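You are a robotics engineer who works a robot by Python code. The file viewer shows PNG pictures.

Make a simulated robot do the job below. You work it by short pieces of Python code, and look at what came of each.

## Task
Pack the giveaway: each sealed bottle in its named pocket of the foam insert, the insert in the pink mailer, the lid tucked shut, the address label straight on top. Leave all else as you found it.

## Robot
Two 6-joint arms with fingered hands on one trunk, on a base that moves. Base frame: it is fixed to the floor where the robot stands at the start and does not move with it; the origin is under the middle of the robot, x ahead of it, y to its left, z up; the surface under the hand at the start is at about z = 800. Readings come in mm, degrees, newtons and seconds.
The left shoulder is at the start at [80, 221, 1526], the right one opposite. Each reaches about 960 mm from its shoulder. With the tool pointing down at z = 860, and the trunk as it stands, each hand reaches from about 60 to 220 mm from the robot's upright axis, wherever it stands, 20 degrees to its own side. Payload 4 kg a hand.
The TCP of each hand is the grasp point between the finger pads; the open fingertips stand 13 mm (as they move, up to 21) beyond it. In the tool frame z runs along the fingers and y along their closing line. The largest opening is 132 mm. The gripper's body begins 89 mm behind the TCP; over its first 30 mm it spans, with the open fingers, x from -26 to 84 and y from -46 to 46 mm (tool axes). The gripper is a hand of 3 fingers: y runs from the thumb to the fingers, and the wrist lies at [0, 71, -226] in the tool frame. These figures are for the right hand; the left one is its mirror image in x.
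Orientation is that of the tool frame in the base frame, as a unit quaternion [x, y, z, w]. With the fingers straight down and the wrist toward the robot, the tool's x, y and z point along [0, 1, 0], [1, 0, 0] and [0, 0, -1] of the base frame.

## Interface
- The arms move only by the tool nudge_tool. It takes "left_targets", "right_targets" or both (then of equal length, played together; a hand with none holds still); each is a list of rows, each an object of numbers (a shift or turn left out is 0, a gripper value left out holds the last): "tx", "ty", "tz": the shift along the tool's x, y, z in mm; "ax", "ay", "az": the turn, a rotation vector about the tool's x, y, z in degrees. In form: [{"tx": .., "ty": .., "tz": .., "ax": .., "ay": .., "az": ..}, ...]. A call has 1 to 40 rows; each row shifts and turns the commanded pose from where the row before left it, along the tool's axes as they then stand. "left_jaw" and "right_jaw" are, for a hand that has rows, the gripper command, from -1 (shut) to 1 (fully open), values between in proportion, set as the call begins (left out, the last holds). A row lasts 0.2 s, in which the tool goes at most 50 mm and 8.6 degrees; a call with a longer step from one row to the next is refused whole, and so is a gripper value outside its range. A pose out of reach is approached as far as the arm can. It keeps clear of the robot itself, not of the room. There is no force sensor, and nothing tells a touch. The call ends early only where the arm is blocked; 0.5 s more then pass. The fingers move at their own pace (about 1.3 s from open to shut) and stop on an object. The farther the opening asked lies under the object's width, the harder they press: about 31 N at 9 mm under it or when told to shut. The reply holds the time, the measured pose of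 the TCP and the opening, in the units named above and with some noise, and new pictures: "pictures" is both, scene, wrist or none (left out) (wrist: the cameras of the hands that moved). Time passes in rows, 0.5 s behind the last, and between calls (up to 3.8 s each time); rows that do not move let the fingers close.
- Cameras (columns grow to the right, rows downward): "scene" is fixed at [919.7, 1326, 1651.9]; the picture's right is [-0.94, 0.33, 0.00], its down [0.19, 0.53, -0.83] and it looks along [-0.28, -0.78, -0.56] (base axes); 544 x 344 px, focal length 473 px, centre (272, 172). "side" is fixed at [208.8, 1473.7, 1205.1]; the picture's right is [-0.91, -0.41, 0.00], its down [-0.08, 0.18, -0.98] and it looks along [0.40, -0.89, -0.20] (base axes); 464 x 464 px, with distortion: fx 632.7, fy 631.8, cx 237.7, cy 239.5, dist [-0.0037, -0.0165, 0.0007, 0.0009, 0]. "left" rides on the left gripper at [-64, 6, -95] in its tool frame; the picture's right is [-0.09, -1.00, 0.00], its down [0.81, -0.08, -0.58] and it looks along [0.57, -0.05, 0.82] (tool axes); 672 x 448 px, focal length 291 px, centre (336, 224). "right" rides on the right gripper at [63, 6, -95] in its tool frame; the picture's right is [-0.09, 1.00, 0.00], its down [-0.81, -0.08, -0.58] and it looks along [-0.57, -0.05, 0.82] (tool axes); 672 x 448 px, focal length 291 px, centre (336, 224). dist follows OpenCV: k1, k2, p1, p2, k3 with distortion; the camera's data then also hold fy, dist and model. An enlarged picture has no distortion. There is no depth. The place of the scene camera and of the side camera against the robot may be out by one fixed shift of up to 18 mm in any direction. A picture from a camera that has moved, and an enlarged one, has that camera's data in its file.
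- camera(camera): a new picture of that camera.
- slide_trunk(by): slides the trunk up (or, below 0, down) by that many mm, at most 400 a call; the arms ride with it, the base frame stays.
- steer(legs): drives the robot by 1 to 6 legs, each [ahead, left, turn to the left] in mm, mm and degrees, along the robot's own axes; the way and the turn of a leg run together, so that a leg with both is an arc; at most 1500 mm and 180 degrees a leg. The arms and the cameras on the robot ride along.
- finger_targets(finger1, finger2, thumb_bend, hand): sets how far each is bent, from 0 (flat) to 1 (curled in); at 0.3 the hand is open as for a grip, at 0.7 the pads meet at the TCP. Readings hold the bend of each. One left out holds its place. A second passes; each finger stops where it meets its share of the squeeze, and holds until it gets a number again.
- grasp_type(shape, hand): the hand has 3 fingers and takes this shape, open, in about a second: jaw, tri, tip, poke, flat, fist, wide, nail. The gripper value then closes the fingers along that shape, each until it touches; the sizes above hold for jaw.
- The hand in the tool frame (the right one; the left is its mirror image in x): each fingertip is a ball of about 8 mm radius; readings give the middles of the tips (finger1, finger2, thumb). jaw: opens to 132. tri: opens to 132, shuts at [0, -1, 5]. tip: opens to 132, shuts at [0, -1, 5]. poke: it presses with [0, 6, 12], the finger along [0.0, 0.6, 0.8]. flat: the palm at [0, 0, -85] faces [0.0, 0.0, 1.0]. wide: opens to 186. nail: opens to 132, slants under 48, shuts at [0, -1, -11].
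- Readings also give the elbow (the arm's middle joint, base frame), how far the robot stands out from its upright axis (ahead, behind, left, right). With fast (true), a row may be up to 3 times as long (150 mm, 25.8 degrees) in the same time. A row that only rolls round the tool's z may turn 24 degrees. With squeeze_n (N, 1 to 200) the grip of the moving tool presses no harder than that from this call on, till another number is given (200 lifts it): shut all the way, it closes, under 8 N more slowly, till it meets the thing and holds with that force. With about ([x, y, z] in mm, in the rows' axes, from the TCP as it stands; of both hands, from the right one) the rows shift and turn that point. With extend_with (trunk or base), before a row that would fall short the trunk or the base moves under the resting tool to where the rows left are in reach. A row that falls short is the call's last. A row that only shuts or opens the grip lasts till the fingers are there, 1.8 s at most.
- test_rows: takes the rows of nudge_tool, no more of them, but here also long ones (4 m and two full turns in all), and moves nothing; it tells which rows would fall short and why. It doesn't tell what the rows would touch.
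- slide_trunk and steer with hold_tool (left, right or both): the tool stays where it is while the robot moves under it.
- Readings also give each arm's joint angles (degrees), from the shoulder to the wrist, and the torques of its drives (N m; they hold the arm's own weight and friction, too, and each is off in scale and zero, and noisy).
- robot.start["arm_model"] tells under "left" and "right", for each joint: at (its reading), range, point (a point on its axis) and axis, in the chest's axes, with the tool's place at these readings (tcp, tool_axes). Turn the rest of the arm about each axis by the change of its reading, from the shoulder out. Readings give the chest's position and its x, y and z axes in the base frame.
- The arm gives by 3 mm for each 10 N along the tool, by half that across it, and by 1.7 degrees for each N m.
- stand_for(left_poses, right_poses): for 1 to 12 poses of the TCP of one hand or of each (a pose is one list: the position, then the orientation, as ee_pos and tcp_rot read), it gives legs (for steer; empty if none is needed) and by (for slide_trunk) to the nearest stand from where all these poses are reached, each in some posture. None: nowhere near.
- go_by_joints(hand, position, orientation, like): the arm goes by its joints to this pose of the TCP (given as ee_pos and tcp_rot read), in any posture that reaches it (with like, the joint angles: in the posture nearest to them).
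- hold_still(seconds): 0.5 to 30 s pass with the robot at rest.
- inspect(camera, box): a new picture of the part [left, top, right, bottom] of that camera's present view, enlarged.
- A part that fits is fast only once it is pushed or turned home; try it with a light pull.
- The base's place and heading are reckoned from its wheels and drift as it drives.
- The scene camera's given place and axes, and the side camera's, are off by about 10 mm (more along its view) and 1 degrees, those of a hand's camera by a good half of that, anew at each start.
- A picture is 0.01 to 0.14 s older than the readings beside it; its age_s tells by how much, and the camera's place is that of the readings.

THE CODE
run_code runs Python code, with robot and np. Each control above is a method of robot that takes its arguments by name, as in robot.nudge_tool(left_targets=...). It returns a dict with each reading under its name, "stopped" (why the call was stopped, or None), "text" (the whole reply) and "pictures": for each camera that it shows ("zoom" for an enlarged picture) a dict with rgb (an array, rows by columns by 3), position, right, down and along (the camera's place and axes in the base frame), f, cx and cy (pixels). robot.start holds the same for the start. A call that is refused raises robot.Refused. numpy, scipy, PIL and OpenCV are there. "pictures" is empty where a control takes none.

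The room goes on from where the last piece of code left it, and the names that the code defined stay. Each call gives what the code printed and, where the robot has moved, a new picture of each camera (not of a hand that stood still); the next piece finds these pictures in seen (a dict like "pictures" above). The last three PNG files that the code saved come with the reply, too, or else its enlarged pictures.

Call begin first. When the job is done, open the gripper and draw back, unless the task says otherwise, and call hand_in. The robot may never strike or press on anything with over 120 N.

Request:
begin()

```text
The code runs in /workdir/runs/start0.
time_s: 0.0
left_ee_pos: [330.7, 708.5, 971.6]
left_tcp_rot: [0.707, 0.707, -0.001, 0.001]
left_grip_width: 131.7
left_shape: jaw
left_bend: [0.3, 0.3, 0.3]
left_fingertips: [[-12.4, 73.4, 4.4], [11.6, 74.4, 5.9], [0.1, -75.2, 3.7]]
left_joint angles: [56.8, 33.4, 0.0, 57.3, -35.1, -111.1, -63.7]
left_joint torques: [-0.09, 20.82, 0.43, 6.47, -0.5, -0.2, -0.03]
left_elbow: [209.2, 417.6, 1233.1]
right_ee_pos: [677.9, -77.2, 1072.2]
right_tcp_rot: [0.707, 0.707, -0.002, -0.002]
right_grip_width: 131.8
right_shape: jaw
right_bend: [0.3, 0.3, 0.3]
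right_fingertips: [[12.1, 74.5, 5.1], [-12.1, 74.4, 4.9], [-0.2, -74.8, 3.4]]
right_joint angles: [-11.9, 71.1, 0.0, 1.0, 8.2, -111.4, 12.2]
right_joint torques: [-1.05, 22.83, -0.11, 6.91, 0.2, -0.06, 0.37]
right_elbow: [440.0, -145.9, 1438.3]
trunk travel left (down, up): [-778.0, 62.0]
robot x, y, heading: [-0.4, -2.5, -0.1]
stands out: [811.0, 290.0, 761.0, 303.0]
chest position: [4.8, 2.5, 1526.4]
chest axes: [[1.0, 0.0, -0.0032], [0.0, 1.0, -0.0017], [0.0032, 0.0017, 1.0]]
at 0 s; pictures: scene, right, left, side
```

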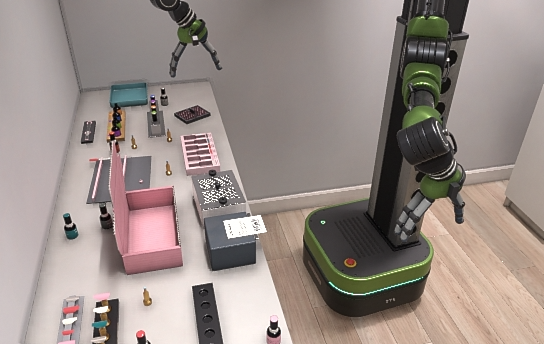

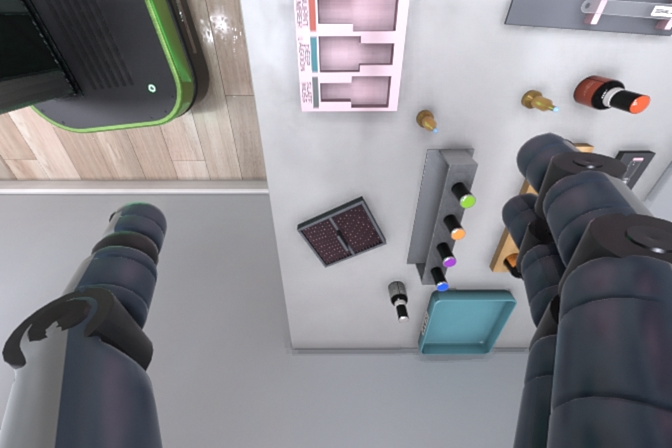

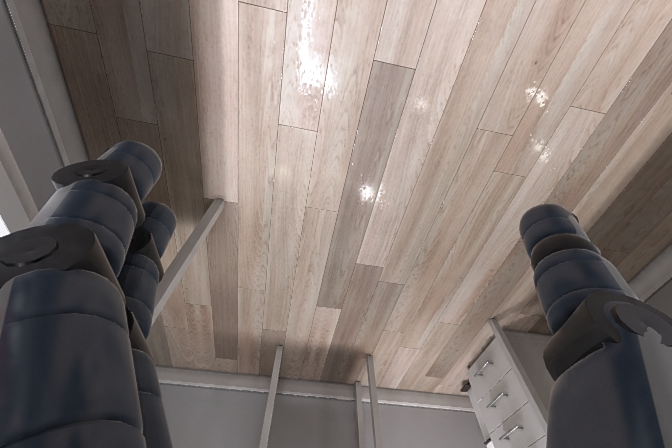

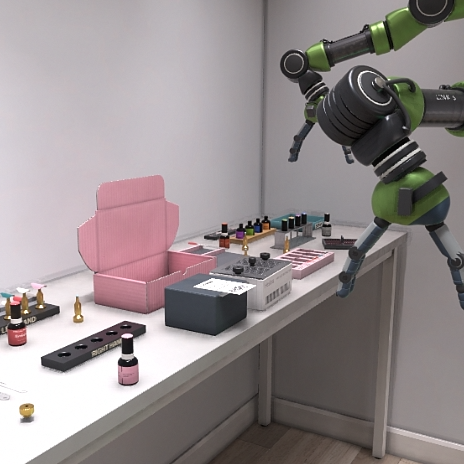

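```python
import numpy as np
from PIL import Image
print(robot.start.keys())
print(robot.start['text'] if 'text' in robot.start else '')
print(robot.start['arm_model'])
for k,v in robot.start['pictures'].items():
    print(k,{a:b for a,b in v.items() if a!='rgb'})
r=robot.inspect(camera='scene',box=[50,70,280,220])
r2=robot.inspect(camera='scene',box=[40,180,290,344])
r3=robot.inspect(camera='right',box=[270,0,470,130])
```

```text
dict_keys(['stopped', 'text', 'time_s', 'left_ee_pos', 'left_tcp_rot', 'left_grip_width', 'left_shape', 'left_bend', 'left_fingertips', 'left_joint angles', 'left_joint torques', 'left_elbow', 'right_ee_pos', 'right_tcp_rot', 'right_grip_width', 'right_shape', 'right_bend', 'right_fingertips', 'right_joint angles', 'right_joint torques', 'right_elbow', 'trunk travel left (down, up)', 'robot x, y, heading', 'stands out', 'chest position', 'chest axes', 'pictures', 'arm_model'])
time_s: 0.0
left_ee_pos: [330.7, 708.5, 971.6]
left_tcp_rot: [0.707, 0.707, -0.001, 0.001]
left_grip_width: 131.7
left_shape: jaw
left_bend: [0.3, 0.3, 0.3]
left_fingertips: [[-12.4, 73.4, 4.4], [11.6, 74.4, 5.9], [0.1, -75.2, 3.7]]
left_joint angles: [56.8, 33.4, 0.0, 57.3, -35.1, -111.1, -63.7]
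left_joint torques: [-0.09, 20.82, 0.43, 6.47, -0.5, -0.2, -0.03]
left_elbow: [209.2, 417.6, 1233.1]
right_ee_pos: [677.9, -77.2, 1072.2]
right_tcp_rot: [0.707, 0.707, -0.002, -0.002]
right_grip_width: 131.8
right_shape: jaw
right_bend: [0.3, 0.3, 0.3]
right_fingertips: [[12.1, 74.5, 5.1], [-12.1, 74.4, 4.9], [-0.2, -74.8, 3.4]]
right_joint angles: [-11.9, 71.1, 0.0, 1.0, 8.2, -111.4, 12.2]
right_joint torques: [-1.05, 22.83, -0.11, 6.91, 0.2, -0.06, 0.37]
right_elbow: [440.0, -145.9, 1438.3]
trunk travel left (down, up): [-778.0, 62.0]
robot x, y, heading: [-0.4, -2.5, -0.1]
stands out: [811.0, 290.0, 761.0, 303.0]
chest position: [4.8, 2.5, 1526.4]
chest axes: [[1.0, 0.0, -0.0032], [0.0, 1.0, -0.0017], [0.0032, 0.0017, 1.0]]
{'left': {'at': [56.78, 33.38, 0.0, 57.35, -35.1, -111.13, -63.73], 'range': [[-107.0, 107.0], [-66.0, 124.0], [0.0, 0.0], [2.0, 147.0], [-164.0, 164.0], [-115.0, 115.0], [-172.0, 172.0]], 'point': [[74.8, 218.0, 104.4], [75.1, 218.2, 0.8], [109.3, 270.1, -93.0], [206.5, 417.8, -290.7], [266.8, 509.8, -326.9], [394.2, 704.3, -323.3], [349.5, 704.4, -377.1]], 'axis': [[-0.0032, -0.0017, 1.0], [0.8366, -0.5479, 0.0017], [0.0, 0.0, 0.0], [0.8366, -0.5479, 0.0017], [-0.5478, -0.8365, -0.0159], [0.6903, -0.4411, -0.5735], [0.6384, -0.0017, 0.7697]], 'slides': [False, False, False, False, False, False, False], 'tcp': [324.8, 704.8, -549.3], 'tool_axes': [[-0.0002, 1.0, 0.0024], [1.0, 0.0002, 0.0057], [0.0057, 0.0024, -1.0]]}, 'right': {'at': [-11.94, 71.14, 0.0, 1.0, 8.22, -111.43, 12.2], 'range': [[-107.0, 107.0], [-66.0, 124.0], [0.0, 0.0], [2.0, 147.0], [-164.0, 164.0], [-115.0, 115.0], [-172.0, 172.0]], 'point': [[74.8, -223.7, 103.6], [75.1, -223.5, 0.0], [179.4, -201.4, -36.0], [434.6, -147.4, -84.0], [525.3, -128.1, -153.4], [742.1, -82.2, -224.0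], [697.2, -82.1, -277.6]], 'axis': [[0.0032, 0.0017, -1.0], [0.2069, -0.9784, -0.0011], [0.0, 0.0, 0.0], [0.2069, -0.9784, -0.0011], [0.9322, 0.1975, -0.3034], [0.1623, -0.9771, -0.1373], [-0.6418, 0.0011, -0.7669]], 'slides': [False, False, False, False, False, False, False], 'tcp': [671.7, -81.8, -449.7], 'tool_axes': [[-0.0003, 1.0, 0.0018], [1.0, 0.0003, 0.0013], [0.0013, 0.0018, -1.0]]}}
scene {'position': array([ 919.7, 1326. , 1651.9]), 'right': array([-0.9426,  0.334 ,  0.    ]), 'down': array([ 0.1868,  0.5272, -0.829 ]), 'along': array([-0.2769, -0.7814, -0.5593]), 'f': 472.6, 'cx': 272.0, 'cy': 172.0, 'age_s': 0.036}
right {'position': array([ 685.9,  -15. , 1165.5]), 'right': array([ 0.9958, -0.0909, -0.0039]), 'down': array([-0.0722, -0.8147,  0.5754]), 'along': array([-0.0554, -0.5727, -0.8179]), 'f': 290.8, 'cx': 336.0, 'cy': 224.0, 'age_s': 0.041}
left {'position': array([ 335.8,  644.3, 1067.2]), 'right': array([-0.9957, -0.0926,  0.0011]), 'down': array([-0.0752,  0.8152,  0.5744]), 'along': array([-0.0541,  0.5718, -0.8186]), 'f': 290.8, 'cx': 336.0, 'cy': 224.0, 'age_s': 0.04}
side {'position': array([ 208.8, 1473.7, 1205.1]), 'right': array([-0.9123, -0.4095,  0.    ]), 'down': array([-0.0823,  0.1833, -0.9796]), 'along': array([ 0.4012, -0.8937, -0.2009]), 'f': 632.7, 'cx': 237.7, 'cy': 239.5, 'fy': 631.8, 'dist': array([-0.0037, -0.0165,  0.0007,  0.0009,  0.    ]), 'model': 'radial', 'age_s': 0.024}
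at 0 s; pictures: 002_zoom.png, 003_zoom.png, 004_zoom.png
```

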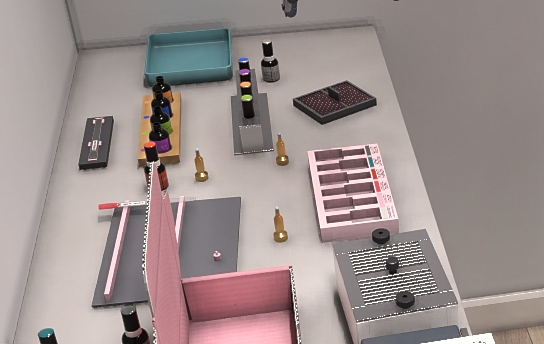

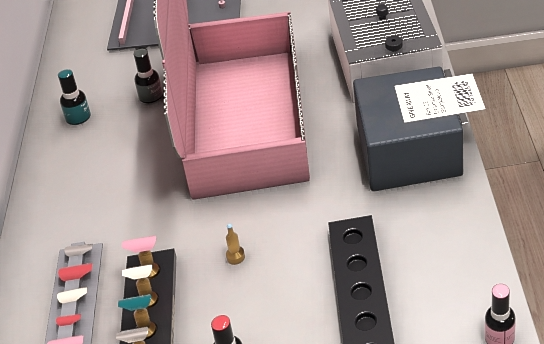

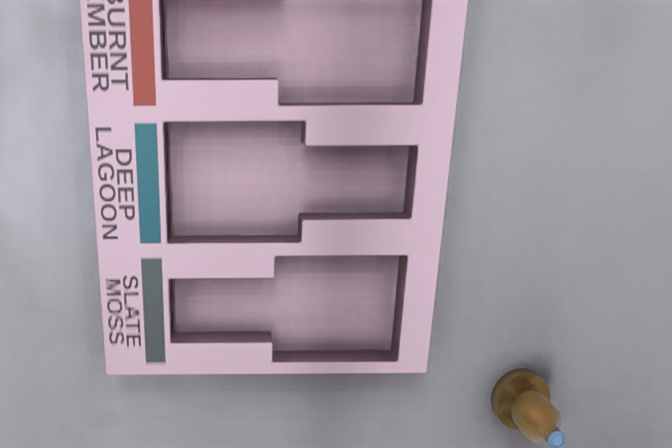

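```python
import cv2, json
from scipy.spatial.transform import Rotation as Rot
np.set_printoptions(precision=1,suppress=True,linewidth=150)
def ray(c,u,v):
    if 'dist' in c and c.get('dist') is not None:
        K=np.array([[c['f'],0,c['cx']],[0,c.get('fy',c['f']),c['cy']],[0,0,1]])
        p=cv2.undistortPoints(np.array([[[u,v]]],float),K,np.array(c['dist'],float))[0,0]
        a,b=p
    else:
        a=(u-c['cx'])/c['f']; b=(v-c['cy'])/c['f']
    d=np.array(c['along'])+a*np.array(c['right'])+b*np.array(c['down'])
    return np.array(c['position'],float),d/np.linalg.norm(d)
def onz(c,u,v,z=800):
    o,d=ray(c,u,v); return o+d*(z-o[2])/d[2]
def proj(c,P):
    d=np.array(P,float)-c['position']
    z=d@c['along']
    return np.array([c['cx']+c['f']*(d@c['right'])/z, c['cy']+c.get('fy',c['f'])*(d@c['down'])/z])
def tri(*obs):
    A=np.zeros((3,3));b=np.zeros(3);rs=[]
    for c,u,v in obs:
        o,d=ray(c,u,v);M=np.eye(3)-np.outer(d,d);A+=M;b+=M@o;rs.append((o,M))
    P=np.linalg.solve(A,b)
    return P,np.array([np.linalg.norm(M@(P-o)) for o,M in rs])
S0=robot.start['pictures']
sc=S0['scene'];sd=S0['side'];rc=S0['right']
for n,p in dict(mail_fl=(126,274),mail_fr=(183,265),teal=(71,237),dark=(107,226),pink=(274,343),insert_a=(185,174),insert_b=(219,168),tabledge=(283,343),tabledge2=(208,80),wall=(78,92),printer=(211,271)).items():
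    print(n,onz(sc,*p))
for n,p in dict(i1=(302,110),i2=(397,111),edge=(292,348),edge2=(241,0),gray=(399,297),red=(590,92)).items():
    print(n,onz(rc,*p))
print(tri((sc,114,140),(sd,162,176)))
r=robot.inspect(camera='side',box=[60,160,300,360])
r=robot.inspect(camera='side',box=[0,270,180,450])
r=robot.inspect(camera='side',box=[190,180,380,310])
```

```text
mail_fl [982.7 436.5 800. ]
mail_fr [845.8 452.7 800. ]
teal [1109.1  249.4  800. ]
dark [1015.5  234.8  800. ]
pink [708.2 741.8 800. ]
insert_a [764.4  53.5 800. ]
insert_b [653.2  56.  800. ]
tabledge [690.4 748.1 800. ]
tabledge2 [ 522.3 -663.4  800. ]
wall [1079.1 -723.1  800. ]
printer [784.8 496.1 800. ]
i1 [ 635.6 -100.   800. ]
i2 [ 749.6 -111.5  800. ]
edge [ 534.5 -594.2  800. ]
edge2 [591.6   9.5 800. ]
gray [ 763. -447.  800.]
red [ 971.9 -110.3  800. ]
(array([ 950.8,  236.6, 1059.8]), array([1.9, 1.9]))
at 0 s; pictures: 005_zoom.png, 006_zoom.png, 007_zoom.png
```

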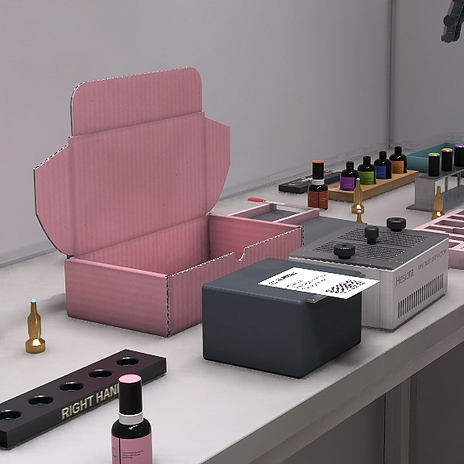

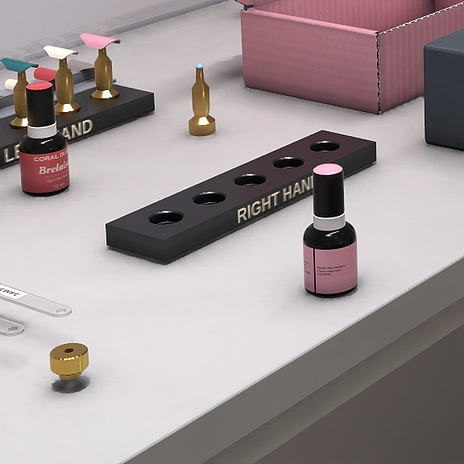

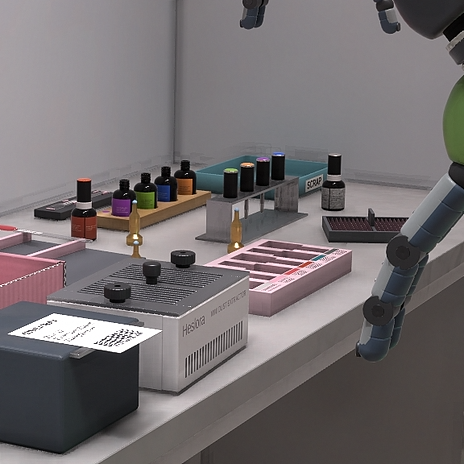

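```python
from scipy.optimize import least_squares
AM=robot.start['arm_model']
ST={'r':robot.start}
def upd(r):
    if 'right_ee_pos' in r or 'left_ee_pos' in r:
        d=dict(ST['r']); d.update(r); ST['r']=d
    if r.get('stopped'): print('STOPPED:',r['stopped'])
    return r
def pose(h):
    r=ST['r']; return np.array(r[h+'_ee_pos'],float),Rot.from_quat(r[h+'_tcp_rot']).as_matrix()
def chest():
    r=ST['r']; return np.array(r['chest position'],float),np.array(r['chest axes'],float).T
def fk_c(h,q,pts=False):
    m=AM[h]; R=np.eye(3);t=np.zeros(3);P=[]
    for i in range(7):
        p=np.array(m['point'][i]);P.append(R@p+t)
        if i==2: continue
        a=np.array(m['axis'][i]);a=a/np.linalg.norm(a)
        Ri=Rot.from_rotvec(a*np.radians(q[i]-m['at'][i])).as_matrix()
        t=t+R@(p-Ri@p);R=R@Ri
    pos=R@np.array(m['tcp'])+t; RR=R@np.array(m['tool_axes']).T
    return (pos,RR,np.array(P)) if pts else (pos,RR)
IDX=[0,1,3,4,5,6]
def ik(h,pos,R,q0=None,ch=None,n=12,allsol=False):
    cp,cR=chest() if ch is None else ch
    pc=cR.T@(np.array(pos)-cp);Rc=cR.T@R
    rg=np.array(AM[h]['range'])[IDX]
    def full(x):
        q=np.zeros(7);q[IDX]=x;return q
    def f(x):
        p,RR=fk_c(h,full(x))
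        return np.r_[p-pc,200*Rot.from_matrix(Rot.from_matrix(RR).as_matrix()@Rc.T).as_rotvec()]
    sols=[];rng=np.random.default_rng(0)
    starts=[np.clip(np.array(q0)[IDX],rg[:,0]+.1,rg[:,1]-.1)] if q0 is not None else [rng.uniform(rg[:,0],rg[:,1])*0.8+0.2*rg.mean(1) for _ in range(n)]
    for s in starts:
        o=least_squares(f,s,bounds=(rg[:,0],rg[:,1]),max_nfev=60,xtol=1e-4,ftol=1e-4)
        e=np.linalg.norm(o.fun);q=full(o.x)
        if q0 is not None: return q,e
        if e<2 and not any(np.abs(q-s2).max()<3 for s2 in sols): sols.append(q)
    return sols
def margin(h,q):
    rg=np.array(AM[h]['range'])[IDX];x=np.array(q)[IDX]
    return np.minimum(x-rg[:,0],rg[:,1]-x).min()
def Rz(a): return Rot.from_euler('z',a,degrees=True).as_matrix()
def Rax(ax,a): ax=np.array(ax,float);return Rot.from_rotvec(ax/np.linalg.norm(ax)*np.radians(a)).as_matrix()
RD=np.array([[0,1,0],[1,0,0],[0,0,-1]],float).T
def frame(z,y):
    z=np.array(z,float);z/=np.linalg.norm(z);y=np.array(y,float);y=y-z*(y@z);y/=np.linalg.norm(y)
    return np.c_[np.cross(y,z),y,z]
def quat(R): return Rot.from_matrix(R).as_quat().tolist()
def mkrows(p0,R0,wps,step=40,astep=7.5,n=None):
    rows=[]
    for (p1,R1) in wps:
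        p1=np.array(p1,float); R1=R0 if R1 is None else R1
        rv=Rot.from_matrix(R0.T@R1).as_rotvec()
        k=max(1,int(np.ceil(max(np.linalg.norm(p1-p0)/step,np.degrees(np.linalg.norm(rv))/astep)))) if n is None else n
        Rc=R0
        for i in range(k):
            d=Rc.T@(p1-p0)/k;a=np.degrees(rv)/k
            rows.append(dict(tx=float(d[0]),ty=float(d[1]),tz=float(d[2]),ax=float(a[0]),ay=float(a[1]),az=float(a[2])))
            Rc=Rc@Rot.from_rotvec(rv/k).as_matrix()
        p0=p1;R0=R1
    return rows
def show(h=None):
    r=ST['r']
    for k in ([h] if h else ['left','right']):
        p,R=pose(k)
        print(k,p,'z',np.round(R[:,2],3).tolist(),'y',np.round(R[:,1],3).tolist(),'w',r[k+'_grip_width'],'q',r[k+'_joint angles'])
def path(h,wps,step=40,astep=7.5,jaw=None,test=False,**kw):
    p0,R0=pose(h);rows=mkrows(p0,R0,wps,step,astep)
    if test:
        t=robot.test_rows(**{h+'_targets':rows[:40]});print(t['text']);return t
    for i in range(0,len(rows),40):
        a={h+'_targets':rows[i:i+40]}
        if jaw is not None:a[h+'_jaw']=jaw
        a.update(kw)
        r=upd(robot.nudge_tool(**a))
        if r.get('stopped'):break
    return r
def mv(h,p,R=None,**kw): return path(h,[(p,R)],**kw)
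def rel(h,d,**kw): return mv(h,pose(h)[0]+np.array(d,float),None,**kw)
def save(c,name): Image.fromarray(np.asarray(c['rgb']).astype(np.uint8)).save(name)
cp,cR=chest()
for h in ['left','right']:
    p,R=fk_c(h,ST['r'][h+'_joint angles']);print(cR@p+cp,pose(h)[0])
import time
t0=time.time()
for yaw in [0,90,180,270]:
    print(yaw,ik('right',[680,-50,1072],Rz(yaw)@RD))
print(time.time()-t0)
```

```text
[327.7 706.6 974.8] [330.7 708.5 971.6]
[ 675.   -80.6 1074.2] [ 677.9  -77.2 1072.2]
0 []
90 [array([-21.9,  47.7,   0. ,  47.9, 141.1, 108.3, 103.5]), array([ -21.9,   47.7,    0. ,   47.9,  -38.9, -108.3,  -76.5])]
180 [array([ -17.9,   30.1,    0. ,   79.1,  -12.1,  -71. , -162.1])]
270 [array([  -9.5,   39.2,    0. ,   63.5, -140.6,   93.7,  -74.7]), array([ -9.5,  39.2,   0. ,  63.4,  39.4, -93.7, 105.3])]
6.197736024856567
at 0 s; pictures: none, as the robot has not moved
```

```python
def _rot(a,t):
    K=np.array([[0,-a[2],a[1]],[a[2],0,-a[0]],[-a[1],a[0],0]])
    return np.eye(3)+np.sin(t)*K+(1-np.cos(t))*K@K
_M={h:dict(p=np.array(AM[h]['point']),a=np.array([np.array(a)/max(1e-9,np.linalg.norm(a)) for a in AM[h]['axis']]),at=np.array(AM[h]['at']),tcp=np.array(AM[h]['tcp']),R=Rot.from_matrix(np.array(AM[h]['tool_axes']).T).as_matrix(),rg=np.array(AM[h]['range'])) for h in AM}
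def fkj(h,q):
    m=_M[h];R=np.eye(3);t=np.zeros(3);P=[];A=[]
    for i in IDX:
        p=m['p'][i];a=m['a'][i];P.append(R@p+t);A.append(R@a)
        Ri=_rot(a,np.radians(q[i]-m['at'][i]));t=t+R@(p-Ri@p);R=R@Ri
    return R@m['tcp']+t,R@m['R'],np.array(P),np.array(A)
def _log(R):
    c=np.clip((np.trace(R)-1)/2,-1,1);t=np.arccos(c);w=np.array([R[2,1]-R[1,2],R[0,2]-R[2,0],R[1,0]-R[0,1]])/2
    s=np.linalg.norm(w)
    return w*(t/s) if s>1e-6 else (w if c>0 else np.array([np.pi,0,0]))
def ik1(h,pc,Rc,q,it=40):
    q=np.array(q,float);rg=_M[h]['rg']
    for _ in range(it):
        p,R,P,A=fkj(h,q);e=np.r_[pc-p,200*_log(Rc@R.T)];E=np.linalg.norm(e)
        if E<0.3:break
        J=np.r_[np.cross(A,p-P).T,200*A.T]
        d=J.T@np.linalg.solve(J@J.T+np.eye(6)*(20+0.02*E*E),e)
        q[IDX]+=np.degrees(d);q=np.clip(q,rg[:,0],rg[:,1])
    return q,E
def ik(h,pos,R,q0=None,ch=None,n=10):
    cp,cR=chest() if ch is None else ch
    pc=cR.T@(np.array(pos)-cp);Rc=cR.T@R
    if q0 is not None:return ik1(h,pc,Rc,q0)
    sols=[]
    az=np.degrees(np.arctan2(pc[1]-_M[h]['p'][0][1],pc[0]-75))*(1 if h=='left' else -1)
    for q5,q6 in [(0,-70),(0,70),(100,70),(-100,70),(100,-70),(-100,-70)]:
      for q7 in [-100,0,100]:
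        q,e=ik1(h,pc,Rc,[az,35,0,70,q5,q6,q7],25)
        if e<1 and not any(np.abs(q-s).max()<3 for s in sols):sols.append(q)
    return sols
def qnow(h): return np.array(ST['r'][h+'_joint angles'])
print(onz(S0['left'],218,203,0),onz(S0['left'],279,347,0),onz(S0['left'],369,356,0))
r=upd(robot.slide_trunk(by=-150,hold_tool='both'));print(r['text'])
mv('right',[690,150,1090],RD,test=True)
```

```text
[ 776.5 1327.     0. ] [ 538.3 2376.6    0. ] [ -49.2 2426.3    0. ]
time_s: 0.9
left_ee_pos: [330.3, 708.7, 971.1]
left_tcp_rot: [0.707, 0.707, -0.002, 0.0]
left_grip_width: 131.7
left_shape: jaw
left_bend: [0.3, 0.3, 0.3]
left_fingertips: [[-12.4, 73.4, 4.4], [11.6, 74.4, 5.9], [0.1, -75.2, 3.7]]
left_joint angles: [56.8, 33.4, 0.0, 57.8, -35.2, -111.6, -64.1]
left_joint torques: [0.39, 20.74, 0.85, 6.54, -0.51, -0.21, 0.04]
left_elbow: [208.3, 422.7, 1229.6]
right_ee_pos: [680.5, -79.0, 1071.8]
right_tcp_rot: [0.707, 0.707, -0.004, -0.001]
right_grip_width: 131.8
right_shape: jaw
right_bend: [0.3, 0.3, 0.3]
right_fingertips: [[12.1, 74.5, 5.1], [-12.1, 74.4, 4.9], [-0.2, -74.8, 3.4]]
right_joint angles: [-12.0, 70.8, 0.0, 2.1, 8.2, -112.3, 12.4]
right_joint torques: [-1.9, 22.72, -0.16, 7.85, 0.17, -0.14, 0.22]
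right_elbow: [437.0, -144.5, 1433.9]
right hand out of reach, approached as far as the arm can: row 1
trunk travel left (down, up): [-772.0, 68.0]
robot x, y, heading: [-0.4, -2.5, -0.1]
stands out: [812.0, 290.0, 762.0, 303.0]
chest position: [5.1, 4.1, 1523.0]
chest axes: [[1.0, 0.0, -0.0032], [0.0, 1.0, -0.0018], [0.0032, 0.0018, 1.0]]
right hand would fall short: row 1, 2, 3, 4, 5, 6 (row 1: joint 5 at its end (1 is at the shoulder); short by 11.0 mm and 0.0 degrees; no clear posture reaches the last pose from here; with extend_with the robot looks for a place from which the rows are in reach)
right fingertips at the last pose, as now bent (base frame): [[760.0, 162.0, 1087.0], [760.0, 138.0, 1087.0], [611.0, 150.0, 1088.0]]
at 1 s; pictures: scene, side
```

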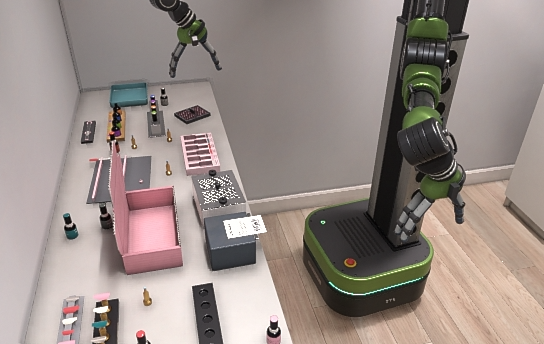

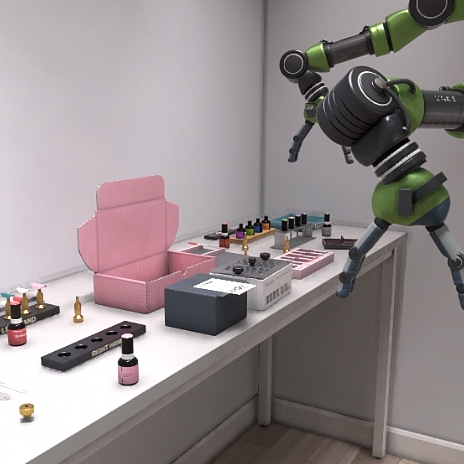

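```python
def toolR(h,heading,tilt,camtop=True):
    # fingers lean toward 'heading' (deg, base frame) by 'tilt' from straight down; camera on the heading side if camtop
    d=np.array([np.cos(np.radians(heading)),np.sin(np.radians(heading)),0]);Z=np.array([0,0,1.]);a=np.radians(tilt)
    z=np.sin(a)*d-np.cos(a)*Z;n=np.cos(a)*d+np.sin(a)*Z
    x=n if (h=='right')==camtop else -n
    return np.c_[x,np.cross(z,x),z]
def chk(h,wps,ch=None,q=None,start=None,verbose=True):
    p0,R0=pose(h) if start is None else start;q=qnow(h) if q is None else q;worst=0;mm=999
    for p1,R1 in wps:
        p1=np.array(p1,float);R1=R0 if R1 is None else R1
        rv=Rot.from_matrix(R0.T@R1).as_rotvec();k=max(1,int(np.ceil(max(np.linalg.norm(p1-p0)/30,np.degrees(np.linalg.norm(rv))/6))))
        for i in range(1,k+1):
            q,e=ik(h,p0+(p1-p0)*i/k,R0@Rot.from_rotvec(rv*i/k).as_matrix(),q,ch);worst=max(worst,e);mm=min(mm,margin(h,q))
        if verbose:print('  wp',p1,'q',q,'err',round(worst,1),'margin',round(mm,1))
        p0,R0=p1,R1
    return q,worst,mm
wps=[([660,-70,1075],Rax([0,1,0],-15)@RD),([640,-50,1075],toolR('right',-6.6,35))]
chk('right',wps);path('right',wps,test=True)
```

```text
wp [ 660.  -70. 1075.] q [-14.2  92.5   0.    2.    6.  -97.7  13.6] err 339.2 margin 0.0
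  wp [ 640.  -50. 1075.] q [-13.6 105.4   0.    2.   33.1 -68.   87.2] err 533.1 margin 0.0
right hand would fall short: row 1, 2, 3, 4, 5, 6, 7, 8, 9, 10, 11, 12, 13, 14, 15, 16, 17 (row 1: joint 3 at its end (1 is at the shoulder); short by 8.0 mm and 5.0 degrees; another posture of the arm reaches the last pose; with extend_with the robot looks for a place from which the rows are in reach)
right fingertips at the last pose, as now bent (base frame): [[640.0, -125.0, 1079.0], [620.0, -123.0, 1065.0], [647.0, 24.0, 1073.0]]
at 1 s; pictures: scene, side
```

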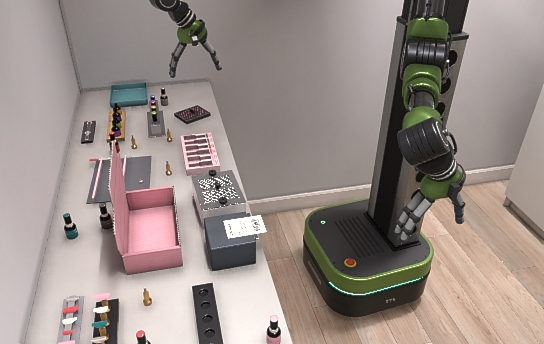

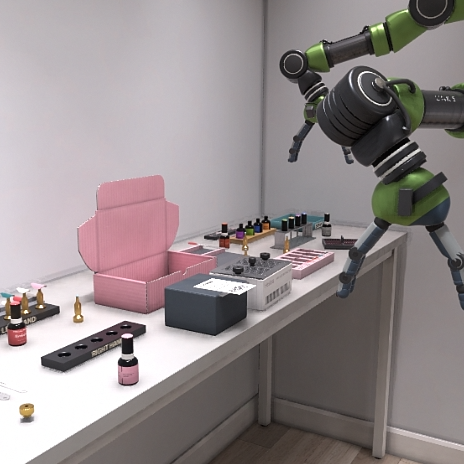

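```python
Rt=toolR('right',-6.6,35)
s=ik('right',[620,-50,1075],Rt);print(s)
q0=qnow('right')
cp,cR=chest()
for q1 in s:
    print('sol',q1)
    for t in np.linspace(0,1,6):
        p,R,P,A=fkj('right',q0+(q1-q0)*t);print('   ',cR@p+cp)
```

```text
[array([-15.8,   8.1,   0. , 105.6,  27.1, -69.8, 100.1]), array([ -15.8,    8.1,    0. ,  105.6, -153. ,   69.8,  -79.7])]
sol [-15.8   8.1   0.  105.6  27.1 -69.8 100.1]
    [ 676.1  -78.1 1073.4]
    [ 721.5  -70.6 1031.3]
    [ 736.6  -65.6 1012.3]
    [ 721.8  -61.8 1013.5]
    [ 681.1  -57.1 1033.8]
    [ 620.  -50. 1075.]
sol [ -15.8    8.1    0.   105.6 -153.    69.8  -79.7]
    [ 676.1  -78.1 1073.4]
    [ 858.5 -113.3 1070.6]
    [ 922.7  -59.2 1170. ]
    [ 849.7   35.1 1204.7]
    [ 731.4   53.  1139.7]
    [ 620.  -50. 1075.]
at 1 s; pictures: none, as the robot has not moved
```

```python
def gbj(h,p,R,like=None):
    a=dict(hand=h,position=[float(x) for x in p],orientation=quat(R))
    if like is not None:a['like']=[float(x) for x in like]
    return upd(robot.go_by_joints(**a))
r=gbj('right',[620,-50,1075],Rt,s[0]);show();print(r['chest position'])
```

```text
left [330.5 708.5 971.6] z [-0.003, -0.003, -1.0] y [1.0, -0.0, -0.003] w 131.7 q [56.7, 33.5, 0.0, 58.1, -35.4, -112.0, -64.3]
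right [ 619.9  -50.8 1075.7] z [0.567, -0.068, -0.821] y [-0.112, -0.994, 0.005] w 131.8 q [-15.9, 8.1, 0.0, 106.6, 26.8, -70.9, 100.6]
[3.0, 2.4, 1518.6]
at 5 s; pictures: scene, right, side
```

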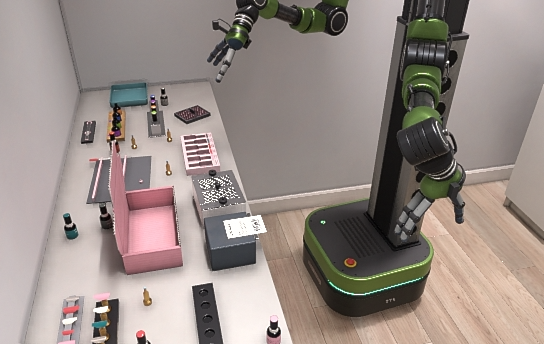

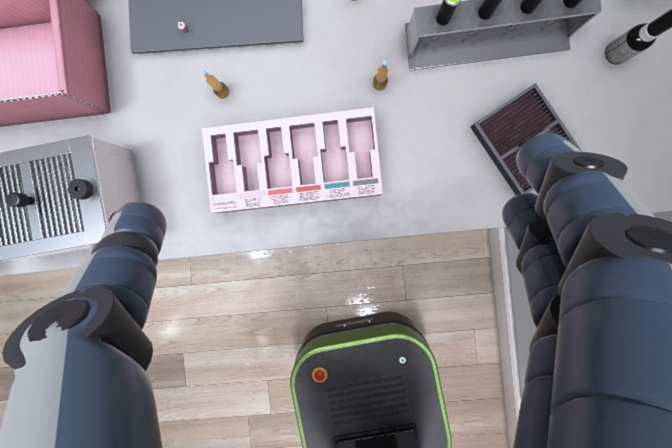

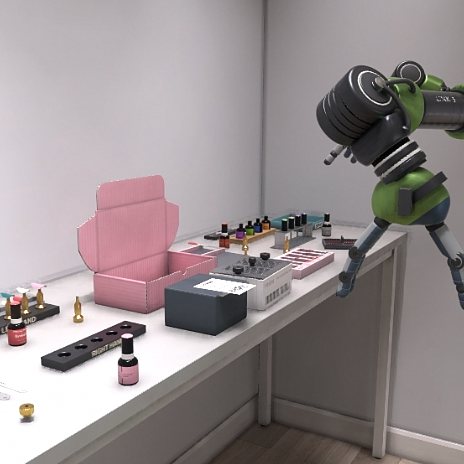

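```python
V={}
def cam(h,name=None):
    c=robot.camera(camera=h)['pictures'][h]
    if name:V[name]=c
    return c
def zoom(h,box,name=None,f=None):
    c=robot.inspect(camera=h,box=[int(b) for b in box])['pictures']['zoom']
    if name:V[name]=c
    if f:save(c,f)
    return c
V['a']=seen['right']
zoom('right',[195,95,390,225],'az','az.png')
r=mv('right',[720,20,980],Rt);show('right')
c=cam('right','b');print(proj(c,[700,-10,825]))
u,v=proj(c,[700,-10,825])
zoom('right',[u-150,v-100,u+150,v+100],'bz','bz.png')
```

```text
right [720.   22.6 982.3] z [0.57, -0.063, -0.819] y [-0.112, -0.994, -0.002] w 131.8 q [-20.4, 24.5, 0.0, 67.7, 30.1, -48.8, 92.8]
[383.4 235.3]
at 6 s; pictures: scene, right, side, az.png, bz.png
```

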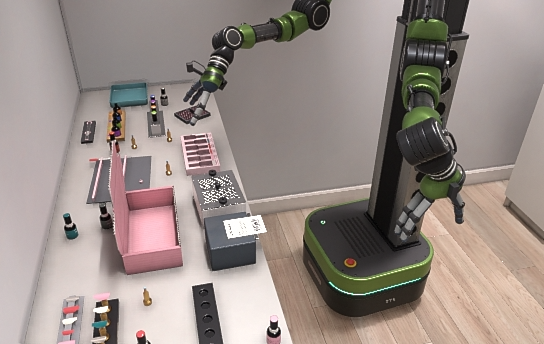

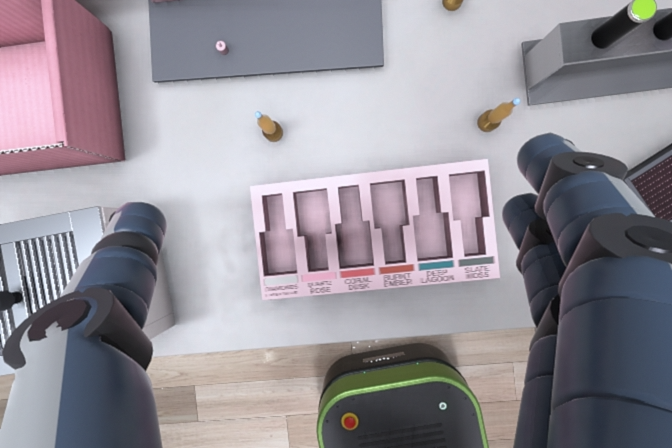

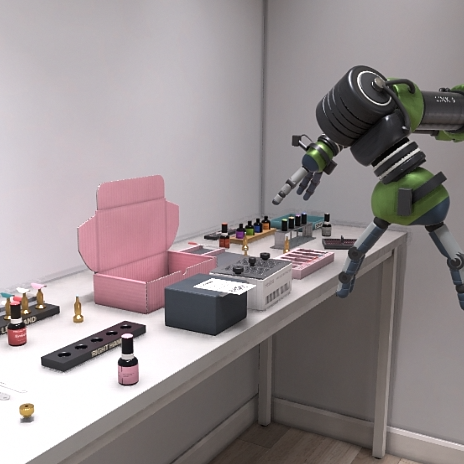

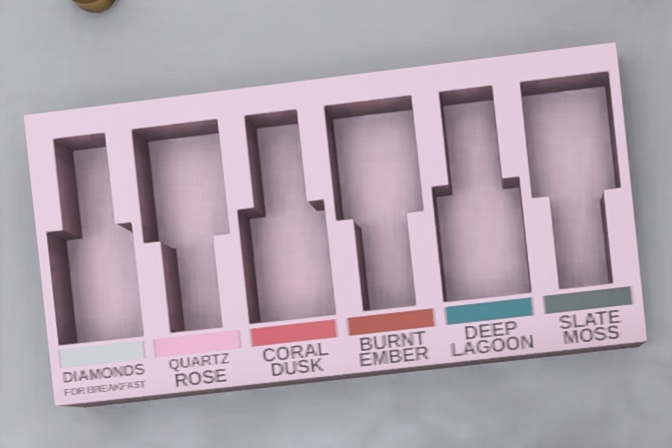

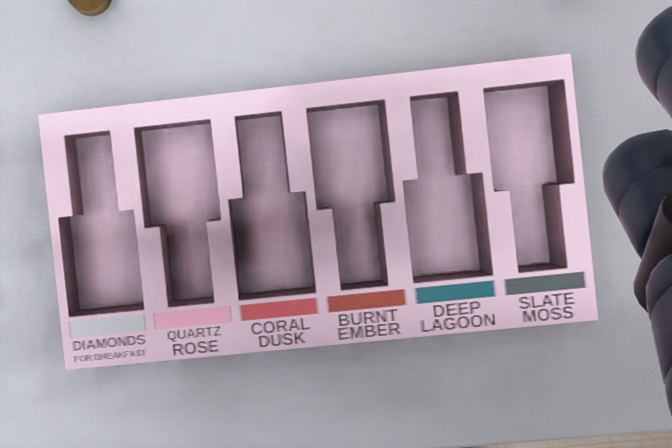

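```python
az,bz=V['az'],V['bz']
C=[]
for n,a,b in [('FL',(24,115),(39,114)),('FR',(616,43),(571,54)),('NR',(646,341),(597,320)),('NL',(55,404),(66,369))]:
    P,e=tri((az,*a),(bz,*b));C.append(P);print(n,P,e)
C=np.array(C);print([np.linalg.norm(C[i]-C[(i+1)%4]) for i in range(4)])
for n,a,b in [('p4 FL',(324,105),(306,107)),('p4 FR',(412,96),(385,100)),('p4 botFL',(334,118),(310,111)),('p3 NR',(336,313),(316,291)),('p3 NL',(249,322),(238,299))]:
    P,e=tri((az,*a),(bz,*b));print(n,P,e)
print(tri((V['a'],109,112),(V['b'],125,160)), tri((V['a'],132,53),(V['b'],153,82)),tri((V['a'],303,41),(V['b'],384,66)))
Rl=toolR('right',-6.6,55)
chk('right',[([760,-120,1030],Rl)])
r=mv('right',[760,-120,1030],Rl);show('right')
```

```text
FL [766.8 101.8 835.4] [1. 1.]
FR [ 748.9 -110.2  835. ] [0.4 0.4]
NR [ 644.4 -101.5  832.8] [0.6 0.6]
NL [662.5 111.3 833.3] [0.9 0.9]
[np.float64(212.745504738938), np.float64(104.80922252601403), np.float64(213.55281402403148), np.float64(104.76152805157665)]
p4 FL [748.5  -5.2 835.2] [0.7 0.7]
p4 FR [745.3 -36.4 834.9] [0.5 0.5]
p4 botFL [747.3  -6.9 825. ] [1.4 1.4]
p3 NR [675.4   4.6 832.9] [0.8 0.8]
p3 NL [678.1  36.  833.6] [0.7 0.7]
(array([822.5, 231.6, 813.4]), array([1.5, 1.5])) (array([891.2, 184.6, 816.5]), array([0.6, 0.6])) (array([855. , -40.4, 821.1]), array([0.3, 0.3]))
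  wp [ 760. -120. 1030.] q [ -6.   17.2   0.   77.1  44.6 -44.   62.9] err 0.0 margin 67.1
right [ 757.2 -121.1 1031.7] z [0.816, -0.098, -0.57] y [-0.121, -0.993, -0.002] w 131.8 q [-5.9, 16.1, 0.0, 78.8, 44.5, -44.1, 63.3]
at 8 s; pictures: scene, right, side
```

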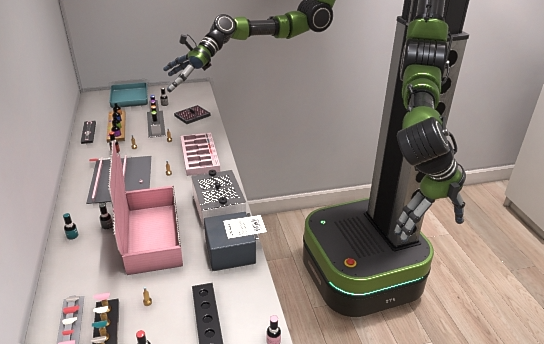

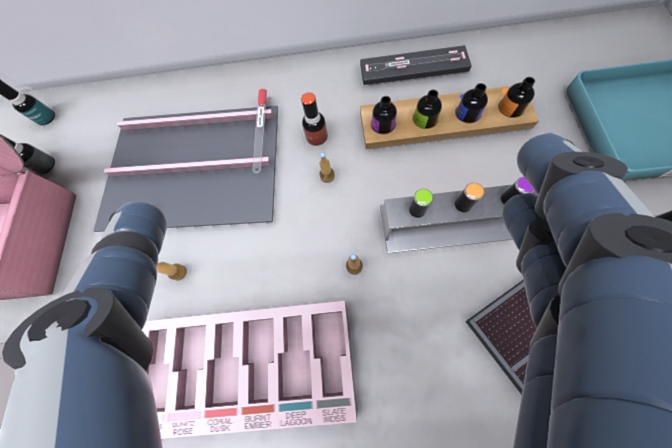

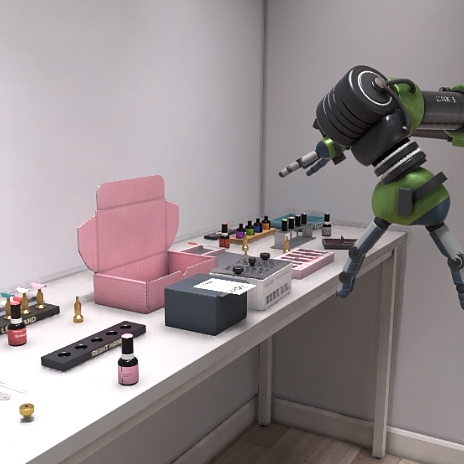

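```python
V['c']=seen['right']
zoom('right',[260,80,372,155],'cz1')
zoom('right',[0,70,150,190],'cz2')
zoom('right',[350,40,560,180],'cz3')
```

```text
at 8 s; pictures: 022_zoom.png, 023_zoom.png, 024_zoom.png
```

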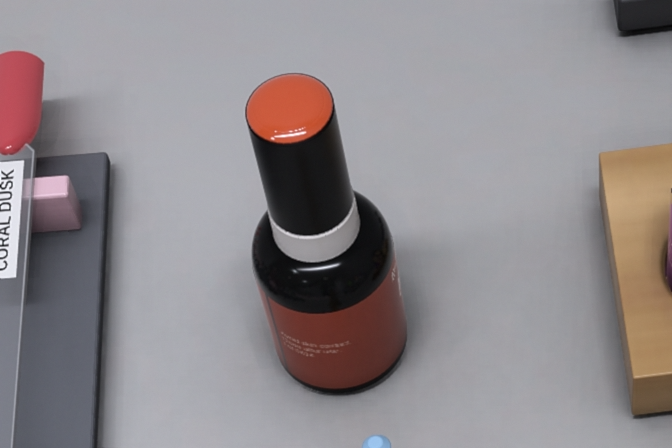

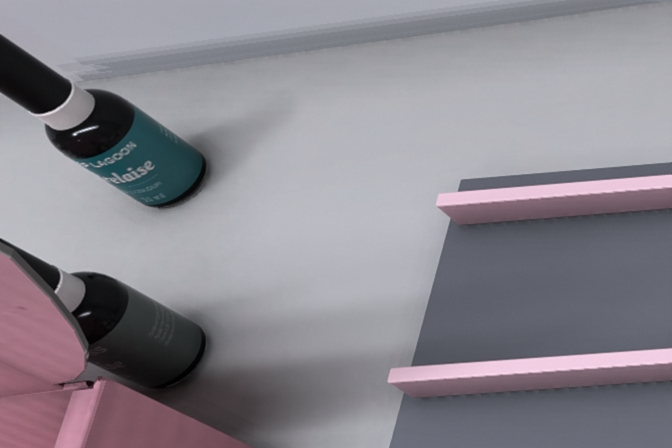

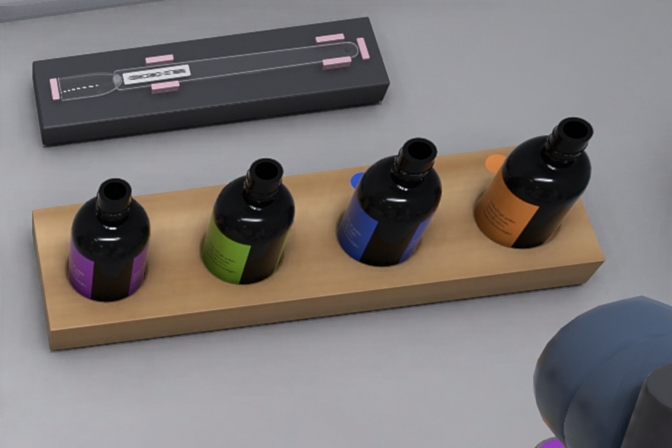

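```python
from PIL import ImageDraw
def fitline(P):
    P=np.array(P,float);w=np.ones(len(P),bool)
    for _ in range(4):
        m=P[w].mean(0);u,s,vt=np.linalg.svd(P[w]-m,full_matrices=False);n=vt[1];d=(P-m)@n
        w=np.abs(d)<max(0.6,2.0*np.median(np.abs(d))*1.48)
    return n,n@m
def refine_quad(img,Q,rng=7):
    from scipy.ndimage import map_coordinates,gaussian_filter
    im=gaussian_filter(np.asarray(img,float),(0.7,0.7,0));Q=np.array(Q,float);cen=Q.mean(0);L=[]
    for i in range(4):
        a,b=Q[i],Q[(i+1)%4];t=(b-a)/np.linalg.norm(b-a);n=np.array([t[1],-t[0]]);n*=np.sign(n@(a-cen));pts=[]
        for s in np.linspace(.05,.95,50):
            p=a+(b-a)*s;ds=np.arange(-rng,rng+.01,.25);xy=p+ds[:,None]*n
            pr=np.stack([map_coordinates(im[...,k],[xy[:,1],xy[:,0]],order=1,mode='nearest') for k in range(3)],1)
            g=-np.gradient(pr[:,0]);j=int(np.argmax(g));lo,hi=max(0,j-5),min(len(g),j+6);w=np.clip(g[lo:hi]-g[j]*.4,0,None)
            if w.sum()>0:pts.append(p+n*(ds[lo:hi]@w/w.sum()))
        L.append(fitline(pts))
    return np.array([np.linalg.solve(np.array([L[i-1][0],L[i][0]]),[L[i-1][1],L[i][1]]) for i in range(4)])
def find_insert(c,pred):
    im=np.asarray(c['rgb']).astype(float);R_,G_,B_=im[...,0],im[...,1],im[...,2]
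    roi=np.zeros(im.shape[:2],np.uint8);cv2.fillConvexPoly(roi,pred.astype(np.int32),1);roi=cv2.dilate(roi,np.ones((61,61),np.uint8))
    pk=(R_-G_>14)&(B_-G_>8)&(roi>0);th=np.percentile(R_[pk],80)*.88
    m=(pk&(R_>th)).astype(np.uint8);n,lab,st,_=cv2.connectedComponentsWithStats(m);m=lab==1+np.argmax(st[1:,4])
    pts=np.argwhere(m)[:,::-1].astype(float);cen=pred.mean(0)
    H=cv2.getPerspectiveTransform(pred.astype(np.float32),np.float32([[-1,-1],[1,-1],[1,1],[-1,1]]))
    w=cv2.perspectiveTransform(pts[None],H)[0]
    Q=np.array([pts[np.argmax(w@np.array(s))] for s in [(-1,-1),(1,-1),(1,1),(-1,1)]])
    return refine_quad(c['rgb'],refine_quad(c['rgb'],Q,6),4)
def draw(c,pts,f,closed=True):
    im=Image.fromarray(np.asarray(c['rgb']).astype(np.uint8));d=ImageDraw.Draw(im)
    for p in pts:d.line([p[0]-4,p[1],p[0]+4,p[1]],fill=(0,255,0));d.line([p[0],p[1]-4,p[0],p[1]+4],fill=(0,255,0))
    if f:im.save(f)
    return im
def boxfor(c,P,m=25,W=672,Hh=448):
    uv=np.array([proj(c,p) for p in P]);lo=uv.min(0)-m;hi=uv.max(0)+m;cen=(lo+hi)/2;w=min(W,max(hi[0]-lo[0],(hi[1]-lo[1])*W/Hh));w=3*int(w/3);h=w*Hh/W
    x=int(np.clip(cen[0]-w/2,0,W-w));y=int(np.clip(cen[1]-h/2,0,Hh-h));return [x,y,x+w,y+int(round(h))]
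CAL=[]
def calview(h,C):
    c=cam(h);z=zoom(h,boxfor(c,C));pred=np.array([proj(z,p) for p in C]);Q=find_insert(z,pred)
    return z,Q,pred
for z in (az,bz):
    pred=np.array([proj(z,p) for p in C]);Q=find_insert(z,pred);print(Q.ravel());CAL.append(('right',z,Q))
print({k:v for k,v in bz.items() if k!='rgb'})
for i in range(4):
    c=cam('right');print(c['position'],np.round(c['along'],4).tolist())
```

```text
[ 23.1 114.7 615.5  41.6 646.8 340.8  54.5 405.6]
[ 37.5 114.2 570.3  52.8 597.8 319.5  65.1 369.5]
{'position': array([ 717.3,   16.6, 1096.1]), 'right': array([-0.2, -1. , -0.1]), 'down': array([-1. ,  0.2,  0. ]), 'along': array([ 0. ,  0.1, -1. ]), 'f': 651.5, 'cx': 230.7, 'cy': 199.4, 'age_s': 0.043}
[ 715.5 -122.8 1136.5] [0.3493, 0.0125, -0.937]
[ 715.5 -122.8 1136.5] [0.3493, 0.0125, -0.937]
[ 715.5 -122.8 1136.5] [0.3493, 0.0125, -0.937]
[ 715.5 -122.8 1136.5] [0.3493, 0.0125, -0.937]
at 8 s; pictures: none, as the robot has not moved
```

```python
CO={'right':np.array([63,6,-95.]),'left':np.array([-64,6,-95.])}
CA={'right':np.array([-.57,-.05,.82]),'left':np.array([.57,-.05,.82])}
def aim(h,T,R,dist,off=(0,0,0)):
    a=R@CA[h];a/=np.linalg.norm(a);return np.array(T,float)-a*dist-R@CO[h]+np.array(off,float)
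Ci=C.mean(0)
views=[(toolR('right',-6.6,55),270,(0,0,0)),(toolR('right',0,35),230,(-70,0,0)),(toolR('right',-30,35),290,(0,0,0)),(toolR('right',30,35),290,(0,0,0)),(toolR('right',60,35),300,(0,0,0)),(toolR('right',0,10),290,(-60,0,0))]
wps=[(aim('right',Ci,R,d,o),R) for R,d,o in views]
chk('right',wps)
```

```text
wp [653.7  -1.2 981.1] q [-24.1   6.1   0.   83.5  28.3 -29.5  82.4] err 0.0 margin 63.5
  wp [637.8  -5.2 949.9] q [-18.7  11.2   0.   81.1  35.7 -53.4  84. ] err 0.0 margin 61.6
  wp [ 703.    -8.  1009.8] q [-24.5  22.7   0.   74.7   1.3 -46.3 130.9] err 0.0 margin 41.1
  wp [ 711.6   -6.1 1009.8] q [ -9.1  29.8   0.   63.4  50.  -81.6  53.7] err 0.0 margin 33.4
  wp [ 714.4   -2.6 1019.8] q [ -6.4  48.2   0.   32.4  48.1 -98.7  23. ] err 0.1 margin 16.3
  wp [721.6  -8.2 992.5] q [-13.3  42.2   0.   45.4  38.8 -72.   92.4] err 0.1 margin 16.3
at 8 s; pictures: none, as the robot has not moved
```

```python
ims=[]
for p,R in wps:
    r=mv('right',p,R);upd(robot.hold_still(seconds=0.6))
    z,Q,pred=calview('right',C);CAL.append(('right',z,Q));z['pose']=pose('right')
    print((Q-pred).ravel());ims.append(draw(z,Q,None).resize((448,299)))
W=Image.new('RGB',(448*3,299*2))
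for i,im in enumerate(ims):W.paste(im,(448*(i%3),299*(i//3)))
W.save('m.png')
```

```text
[ 0.   4.6  1.2  3.4  3.   5.  -0.1  5.9]
[-2.4 -0.5 -1.1 -0.9  0.5 -0.2 -2.9  0.6]
[ 0.1 -2.  -0.6 -3.   0.4 -3.1  0.5 -2.2]
[  -3.4   -0.5   -2.    -0.4 -152.9  -89.4   -3.8    0.4]
[  -3.3   -0.5  -62.2 -105.4   -4.9   -3.3   -4.1   -0.1]
[  -6.1  -16.2 -299.4  -14.3   -5.1  -10.8   -5.5  -10.6]
at 22 s; pictures: scene, right, side, m.png
```

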